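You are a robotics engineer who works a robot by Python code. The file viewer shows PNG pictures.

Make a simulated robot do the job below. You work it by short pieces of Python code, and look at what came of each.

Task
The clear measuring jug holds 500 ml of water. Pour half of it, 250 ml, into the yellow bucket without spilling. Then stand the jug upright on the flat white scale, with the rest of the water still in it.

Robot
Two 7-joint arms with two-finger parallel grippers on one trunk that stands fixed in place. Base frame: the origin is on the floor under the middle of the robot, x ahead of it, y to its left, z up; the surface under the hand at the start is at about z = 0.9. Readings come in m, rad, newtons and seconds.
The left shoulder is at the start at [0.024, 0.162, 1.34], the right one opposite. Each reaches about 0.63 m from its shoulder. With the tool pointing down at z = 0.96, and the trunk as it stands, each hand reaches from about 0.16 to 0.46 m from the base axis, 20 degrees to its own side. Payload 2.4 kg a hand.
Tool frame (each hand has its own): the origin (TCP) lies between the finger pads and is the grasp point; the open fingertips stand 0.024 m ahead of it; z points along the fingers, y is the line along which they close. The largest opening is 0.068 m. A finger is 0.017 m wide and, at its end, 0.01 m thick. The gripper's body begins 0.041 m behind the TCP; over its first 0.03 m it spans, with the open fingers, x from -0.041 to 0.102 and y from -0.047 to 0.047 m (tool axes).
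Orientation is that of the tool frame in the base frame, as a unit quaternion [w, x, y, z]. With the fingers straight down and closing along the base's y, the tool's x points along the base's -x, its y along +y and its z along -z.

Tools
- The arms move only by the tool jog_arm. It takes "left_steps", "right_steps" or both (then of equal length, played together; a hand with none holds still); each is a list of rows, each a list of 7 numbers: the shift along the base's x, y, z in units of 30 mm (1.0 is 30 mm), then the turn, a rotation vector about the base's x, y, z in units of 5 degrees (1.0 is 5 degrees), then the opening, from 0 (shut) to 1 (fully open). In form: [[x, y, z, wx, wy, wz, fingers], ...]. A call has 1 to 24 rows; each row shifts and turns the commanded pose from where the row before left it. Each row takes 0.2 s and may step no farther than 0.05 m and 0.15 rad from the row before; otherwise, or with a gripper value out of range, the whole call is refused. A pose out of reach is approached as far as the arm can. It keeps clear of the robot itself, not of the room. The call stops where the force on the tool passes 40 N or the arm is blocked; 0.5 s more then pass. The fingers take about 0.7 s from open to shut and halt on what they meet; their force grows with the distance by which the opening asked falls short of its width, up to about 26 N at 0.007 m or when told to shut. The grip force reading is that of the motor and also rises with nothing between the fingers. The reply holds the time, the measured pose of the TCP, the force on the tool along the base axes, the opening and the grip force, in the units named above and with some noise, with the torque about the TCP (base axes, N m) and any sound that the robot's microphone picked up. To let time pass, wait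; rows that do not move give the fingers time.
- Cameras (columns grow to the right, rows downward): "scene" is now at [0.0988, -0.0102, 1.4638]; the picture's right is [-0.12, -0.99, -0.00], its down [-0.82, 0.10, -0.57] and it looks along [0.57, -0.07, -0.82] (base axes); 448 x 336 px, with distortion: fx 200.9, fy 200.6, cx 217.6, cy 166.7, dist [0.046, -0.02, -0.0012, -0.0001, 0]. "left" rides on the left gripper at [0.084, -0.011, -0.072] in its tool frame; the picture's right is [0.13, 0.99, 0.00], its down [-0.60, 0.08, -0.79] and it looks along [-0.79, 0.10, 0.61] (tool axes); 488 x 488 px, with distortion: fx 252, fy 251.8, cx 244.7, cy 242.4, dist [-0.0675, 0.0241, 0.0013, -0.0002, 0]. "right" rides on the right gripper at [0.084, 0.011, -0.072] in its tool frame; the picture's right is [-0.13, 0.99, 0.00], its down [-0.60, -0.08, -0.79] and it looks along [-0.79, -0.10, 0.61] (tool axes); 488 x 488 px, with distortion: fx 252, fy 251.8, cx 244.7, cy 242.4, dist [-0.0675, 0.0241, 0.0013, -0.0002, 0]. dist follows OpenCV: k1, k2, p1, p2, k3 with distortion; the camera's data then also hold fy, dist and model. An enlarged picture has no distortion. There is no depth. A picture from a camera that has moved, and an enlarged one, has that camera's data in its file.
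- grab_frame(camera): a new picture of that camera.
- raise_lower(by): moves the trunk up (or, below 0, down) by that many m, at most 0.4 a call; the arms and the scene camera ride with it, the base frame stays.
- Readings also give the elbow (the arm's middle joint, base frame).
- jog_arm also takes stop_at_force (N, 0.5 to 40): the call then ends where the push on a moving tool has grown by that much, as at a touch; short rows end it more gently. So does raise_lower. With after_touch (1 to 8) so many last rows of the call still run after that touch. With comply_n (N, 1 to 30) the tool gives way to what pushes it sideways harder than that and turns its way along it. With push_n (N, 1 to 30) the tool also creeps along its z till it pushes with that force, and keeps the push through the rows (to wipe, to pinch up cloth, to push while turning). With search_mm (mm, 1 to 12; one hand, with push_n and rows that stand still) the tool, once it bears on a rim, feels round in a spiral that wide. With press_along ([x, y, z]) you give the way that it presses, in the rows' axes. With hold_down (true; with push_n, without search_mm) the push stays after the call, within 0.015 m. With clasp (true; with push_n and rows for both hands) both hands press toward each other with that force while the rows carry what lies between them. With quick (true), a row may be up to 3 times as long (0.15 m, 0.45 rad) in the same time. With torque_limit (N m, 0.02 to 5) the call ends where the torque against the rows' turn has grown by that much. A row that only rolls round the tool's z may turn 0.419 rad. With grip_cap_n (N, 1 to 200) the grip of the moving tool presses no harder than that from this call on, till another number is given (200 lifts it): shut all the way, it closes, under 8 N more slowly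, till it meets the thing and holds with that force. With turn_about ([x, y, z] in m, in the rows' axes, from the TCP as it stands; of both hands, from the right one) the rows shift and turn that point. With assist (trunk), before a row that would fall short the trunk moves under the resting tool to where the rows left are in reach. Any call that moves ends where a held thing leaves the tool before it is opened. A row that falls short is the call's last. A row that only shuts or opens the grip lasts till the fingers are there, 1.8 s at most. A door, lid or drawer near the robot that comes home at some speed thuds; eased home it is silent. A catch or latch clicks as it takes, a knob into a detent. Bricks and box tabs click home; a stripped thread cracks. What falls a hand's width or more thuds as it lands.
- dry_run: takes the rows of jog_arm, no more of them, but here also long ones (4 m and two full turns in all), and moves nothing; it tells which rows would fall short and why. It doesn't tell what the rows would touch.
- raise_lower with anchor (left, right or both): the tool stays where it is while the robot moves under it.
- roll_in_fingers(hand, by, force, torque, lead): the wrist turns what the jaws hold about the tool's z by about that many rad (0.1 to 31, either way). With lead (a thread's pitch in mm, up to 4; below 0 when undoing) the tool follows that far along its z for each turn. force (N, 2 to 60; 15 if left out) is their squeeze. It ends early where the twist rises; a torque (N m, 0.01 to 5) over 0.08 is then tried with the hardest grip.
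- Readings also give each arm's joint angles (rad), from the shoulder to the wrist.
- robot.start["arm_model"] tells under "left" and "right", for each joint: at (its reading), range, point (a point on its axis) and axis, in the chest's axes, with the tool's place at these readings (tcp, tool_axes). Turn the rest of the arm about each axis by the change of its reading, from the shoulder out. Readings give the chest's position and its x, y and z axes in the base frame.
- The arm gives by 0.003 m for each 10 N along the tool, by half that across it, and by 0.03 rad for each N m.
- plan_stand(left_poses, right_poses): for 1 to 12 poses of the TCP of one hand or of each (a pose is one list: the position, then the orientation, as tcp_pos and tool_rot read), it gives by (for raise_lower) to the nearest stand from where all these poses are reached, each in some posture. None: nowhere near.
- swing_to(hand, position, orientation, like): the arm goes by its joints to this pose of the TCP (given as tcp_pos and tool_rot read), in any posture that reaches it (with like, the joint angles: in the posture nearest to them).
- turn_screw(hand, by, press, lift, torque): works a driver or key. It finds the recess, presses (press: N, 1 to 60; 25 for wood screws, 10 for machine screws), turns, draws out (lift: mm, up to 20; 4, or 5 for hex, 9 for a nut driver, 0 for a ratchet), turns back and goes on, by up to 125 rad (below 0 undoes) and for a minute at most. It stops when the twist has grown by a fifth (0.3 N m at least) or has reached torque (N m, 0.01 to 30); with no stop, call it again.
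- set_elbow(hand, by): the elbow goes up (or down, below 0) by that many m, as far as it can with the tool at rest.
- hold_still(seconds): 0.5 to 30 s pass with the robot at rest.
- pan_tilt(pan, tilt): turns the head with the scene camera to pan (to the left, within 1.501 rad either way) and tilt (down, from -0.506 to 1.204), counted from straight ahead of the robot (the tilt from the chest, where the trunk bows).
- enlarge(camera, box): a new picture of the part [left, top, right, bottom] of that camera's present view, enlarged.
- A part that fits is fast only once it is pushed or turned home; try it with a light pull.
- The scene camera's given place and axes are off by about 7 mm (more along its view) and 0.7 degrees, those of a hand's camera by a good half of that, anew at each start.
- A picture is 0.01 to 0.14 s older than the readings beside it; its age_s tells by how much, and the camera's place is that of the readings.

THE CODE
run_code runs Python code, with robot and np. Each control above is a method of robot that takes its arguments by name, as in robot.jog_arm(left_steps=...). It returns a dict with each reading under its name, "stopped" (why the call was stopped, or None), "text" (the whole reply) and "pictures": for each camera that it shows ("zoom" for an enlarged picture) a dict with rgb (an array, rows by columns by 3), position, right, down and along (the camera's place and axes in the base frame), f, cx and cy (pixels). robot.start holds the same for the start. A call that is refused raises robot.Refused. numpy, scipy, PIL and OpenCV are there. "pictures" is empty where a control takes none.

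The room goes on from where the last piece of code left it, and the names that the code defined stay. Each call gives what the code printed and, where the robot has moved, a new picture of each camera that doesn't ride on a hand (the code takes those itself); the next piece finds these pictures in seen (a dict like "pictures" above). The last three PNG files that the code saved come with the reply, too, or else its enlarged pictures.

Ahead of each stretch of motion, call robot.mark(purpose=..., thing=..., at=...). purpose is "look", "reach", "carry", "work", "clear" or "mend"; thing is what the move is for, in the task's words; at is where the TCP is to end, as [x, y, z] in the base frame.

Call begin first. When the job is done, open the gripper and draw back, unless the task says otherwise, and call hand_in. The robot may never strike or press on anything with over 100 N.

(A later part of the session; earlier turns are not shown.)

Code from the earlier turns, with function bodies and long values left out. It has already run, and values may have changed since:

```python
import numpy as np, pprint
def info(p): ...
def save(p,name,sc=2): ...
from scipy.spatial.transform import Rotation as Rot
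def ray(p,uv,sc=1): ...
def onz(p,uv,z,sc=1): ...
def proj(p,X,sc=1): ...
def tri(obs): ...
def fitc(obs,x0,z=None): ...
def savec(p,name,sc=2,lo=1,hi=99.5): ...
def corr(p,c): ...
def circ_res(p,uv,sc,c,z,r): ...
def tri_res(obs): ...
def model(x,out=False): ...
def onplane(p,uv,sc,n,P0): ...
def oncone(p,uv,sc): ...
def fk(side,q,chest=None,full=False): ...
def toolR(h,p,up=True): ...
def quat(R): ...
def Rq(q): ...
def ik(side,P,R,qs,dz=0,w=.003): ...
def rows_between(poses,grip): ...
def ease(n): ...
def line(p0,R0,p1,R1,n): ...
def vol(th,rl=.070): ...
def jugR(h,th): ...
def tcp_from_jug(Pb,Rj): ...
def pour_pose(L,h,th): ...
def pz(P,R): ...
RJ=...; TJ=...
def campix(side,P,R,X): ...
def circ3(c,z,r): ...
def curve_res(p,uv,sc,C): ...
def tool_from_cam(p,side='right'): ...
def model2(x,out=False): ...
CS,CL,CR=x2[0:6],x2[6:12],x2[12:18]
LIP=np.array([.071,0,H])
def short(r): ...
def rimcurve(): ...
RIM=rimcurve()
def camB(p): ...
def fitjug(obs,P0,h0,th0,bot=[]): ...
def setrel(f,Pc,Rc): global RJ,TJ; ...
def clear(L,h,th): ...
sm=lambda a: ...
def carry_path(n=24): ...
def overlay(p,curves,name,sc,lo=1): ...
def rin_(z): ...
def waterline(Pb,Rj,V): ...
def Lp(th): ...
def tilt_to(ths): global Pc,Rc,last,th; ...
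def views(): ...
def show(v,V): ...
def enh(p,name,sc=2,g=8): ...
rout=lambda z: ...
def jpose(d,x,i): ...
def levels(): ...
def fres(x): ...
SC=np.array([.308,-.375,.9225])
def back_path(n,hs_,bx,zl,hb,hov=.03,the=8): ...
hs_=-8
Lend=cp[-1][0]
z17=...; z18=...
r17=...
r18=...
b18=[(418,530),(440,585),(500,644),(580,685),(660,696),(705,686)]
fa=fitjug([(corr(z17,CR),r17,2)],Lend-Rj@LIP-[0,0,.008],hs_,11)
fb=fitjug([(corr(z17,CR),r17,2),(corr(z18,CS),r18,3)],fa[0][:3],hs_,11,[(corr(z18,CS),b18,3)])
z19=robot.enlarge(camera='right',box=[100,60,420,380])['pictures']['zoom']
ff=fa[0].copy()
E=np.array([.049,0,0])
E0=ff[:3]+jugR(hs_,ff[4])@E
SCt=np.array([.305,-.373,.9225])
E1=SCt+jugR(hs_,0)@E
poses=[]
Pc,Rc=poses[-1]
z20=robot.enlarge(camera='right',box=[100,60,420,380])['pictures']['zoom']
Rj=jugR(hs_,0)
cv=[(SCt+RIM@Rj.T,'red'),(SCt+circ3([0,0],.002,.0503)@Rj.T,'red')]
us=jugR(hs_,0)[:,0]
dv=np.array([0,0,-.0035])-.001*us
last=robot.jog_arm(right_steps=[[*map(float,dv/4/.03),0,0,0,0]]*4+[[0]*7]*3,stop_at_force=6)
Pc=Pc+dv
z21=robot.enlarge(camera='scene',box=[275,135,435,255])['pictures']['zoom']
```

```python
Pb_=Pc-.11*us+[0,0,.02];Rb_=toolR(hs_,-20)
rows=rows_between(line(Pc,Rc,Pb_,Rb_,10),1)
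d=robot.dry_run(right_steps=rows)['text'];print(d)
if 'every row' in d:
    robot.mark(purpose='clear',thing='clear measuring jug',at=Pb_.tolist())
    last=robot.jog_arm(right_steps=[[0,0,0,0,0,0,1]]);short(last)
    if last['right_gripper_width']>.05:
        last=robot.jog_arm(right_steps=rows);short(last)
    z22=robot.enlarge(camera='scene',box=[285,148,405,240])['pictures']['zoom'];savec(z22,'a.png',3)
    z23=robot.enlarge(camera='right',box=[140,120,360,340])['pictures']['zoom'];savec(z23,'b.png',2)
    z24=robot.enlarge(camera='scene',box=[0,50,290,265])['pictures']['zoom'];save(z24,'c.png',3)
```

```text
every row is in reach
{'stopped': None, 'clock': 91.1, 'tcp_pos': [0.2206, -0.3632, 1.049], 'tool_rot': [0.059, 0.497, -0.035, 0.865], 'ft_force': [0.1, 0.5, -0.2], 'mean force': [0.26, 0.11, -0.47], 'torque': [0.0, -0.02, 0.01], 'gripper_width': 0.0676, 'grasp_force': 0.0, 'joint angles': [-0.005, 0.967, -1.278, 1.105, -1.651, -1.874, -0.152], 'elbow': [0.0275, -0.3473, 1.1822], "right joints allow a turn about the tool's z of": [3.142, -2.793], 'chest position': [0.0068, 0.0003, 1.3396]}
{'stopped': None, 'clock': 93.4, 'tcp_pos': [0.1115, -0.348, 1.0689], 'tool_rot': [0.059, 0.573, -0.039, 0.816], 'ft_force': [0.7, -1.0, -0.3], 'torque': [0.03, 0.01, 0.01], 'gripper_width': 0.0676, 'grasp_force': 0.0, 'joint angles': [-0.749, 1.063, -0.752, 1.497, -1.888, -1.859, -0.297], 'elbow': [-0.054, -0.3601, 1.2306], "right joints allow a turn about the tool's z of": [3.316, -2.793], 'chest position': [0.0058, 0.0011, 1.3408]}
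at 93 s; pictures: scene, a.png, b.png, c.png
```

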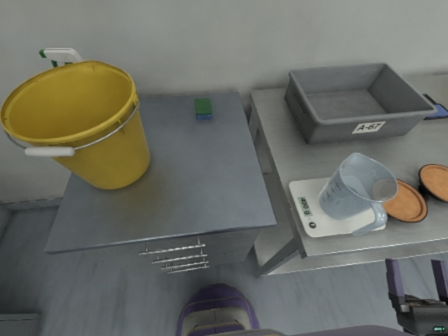

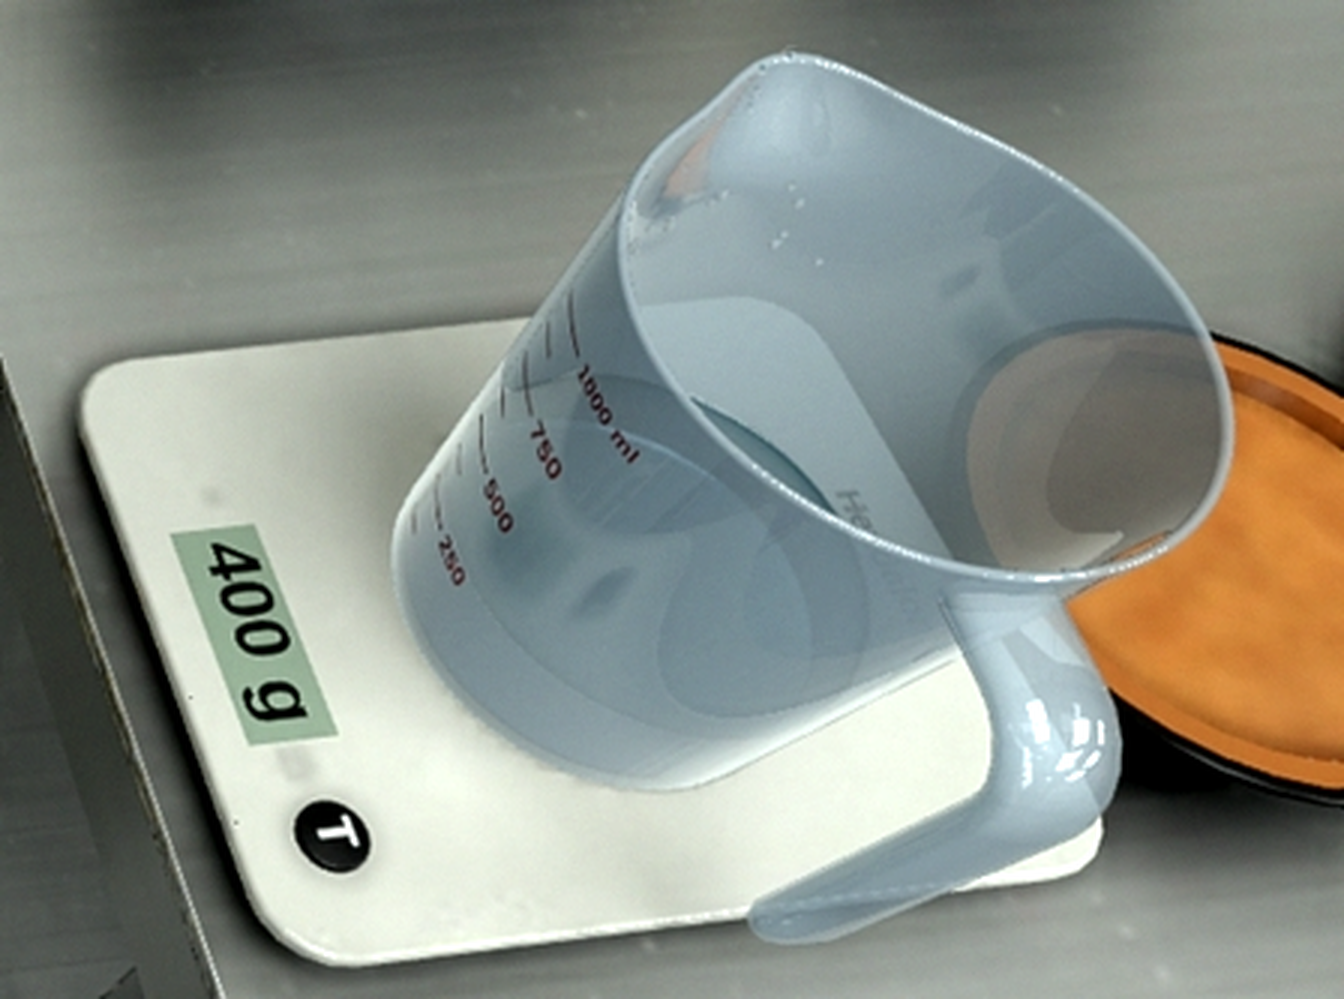

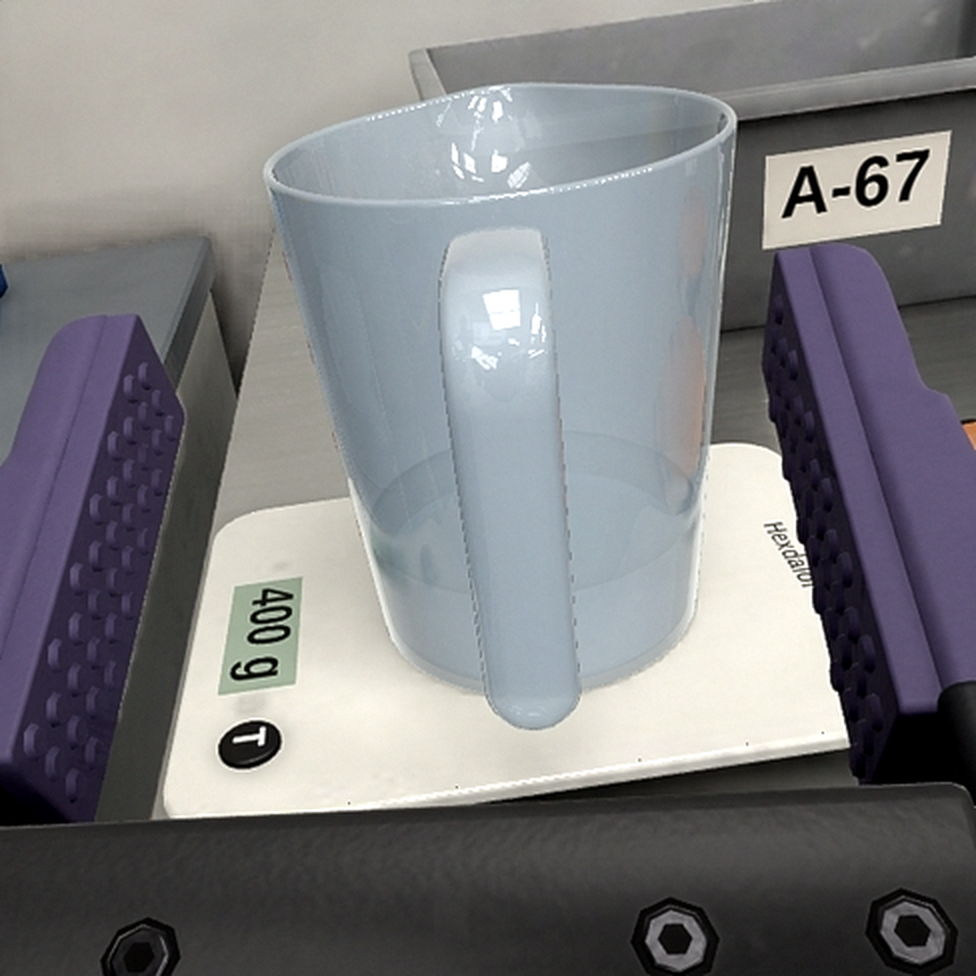

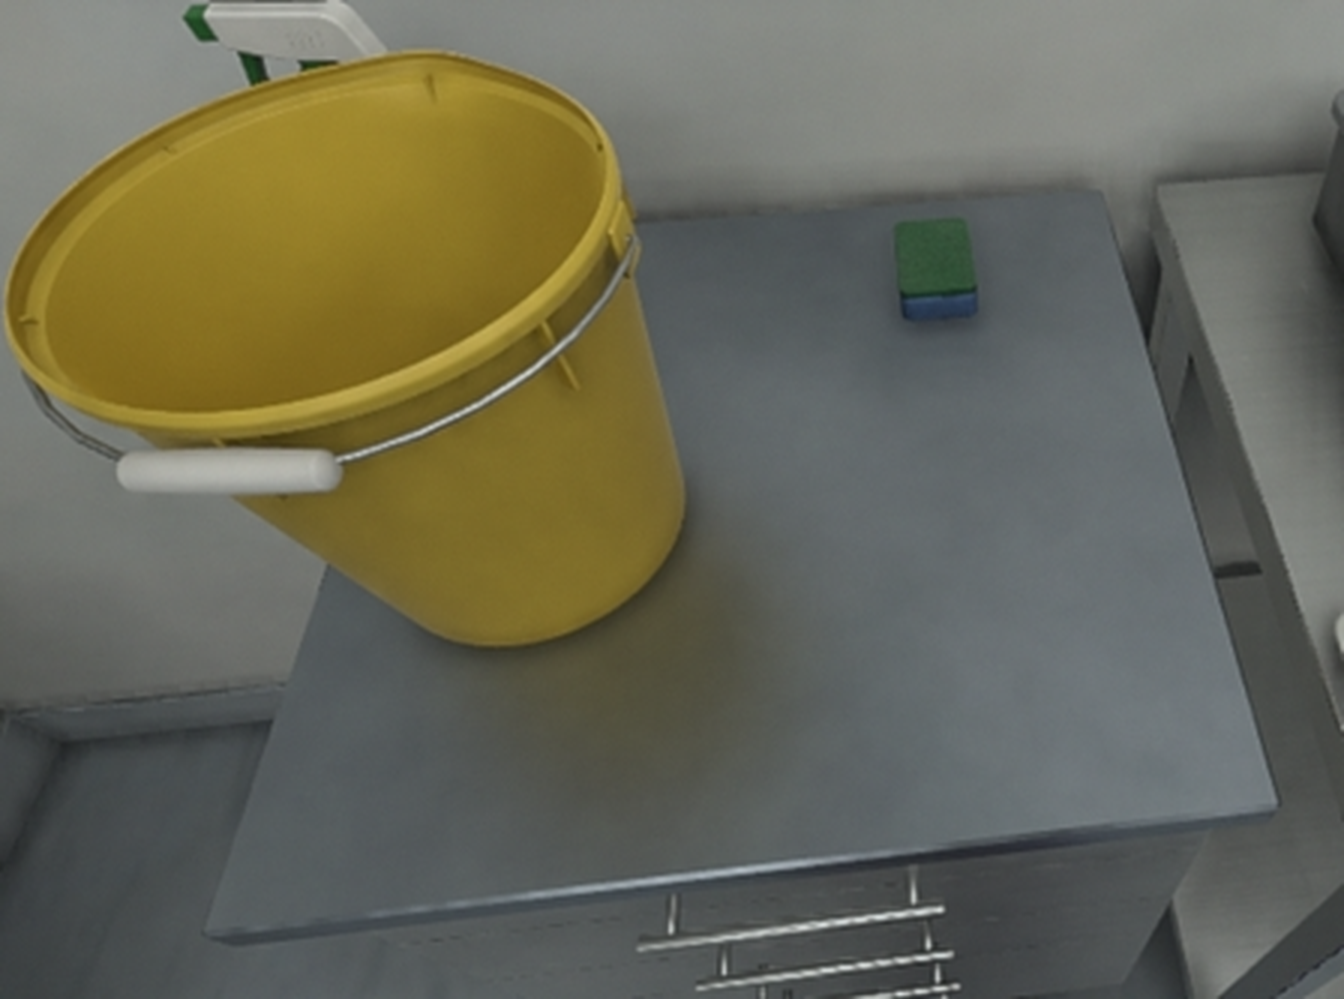

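Request:
hand_in()

```text
Handed in.
```

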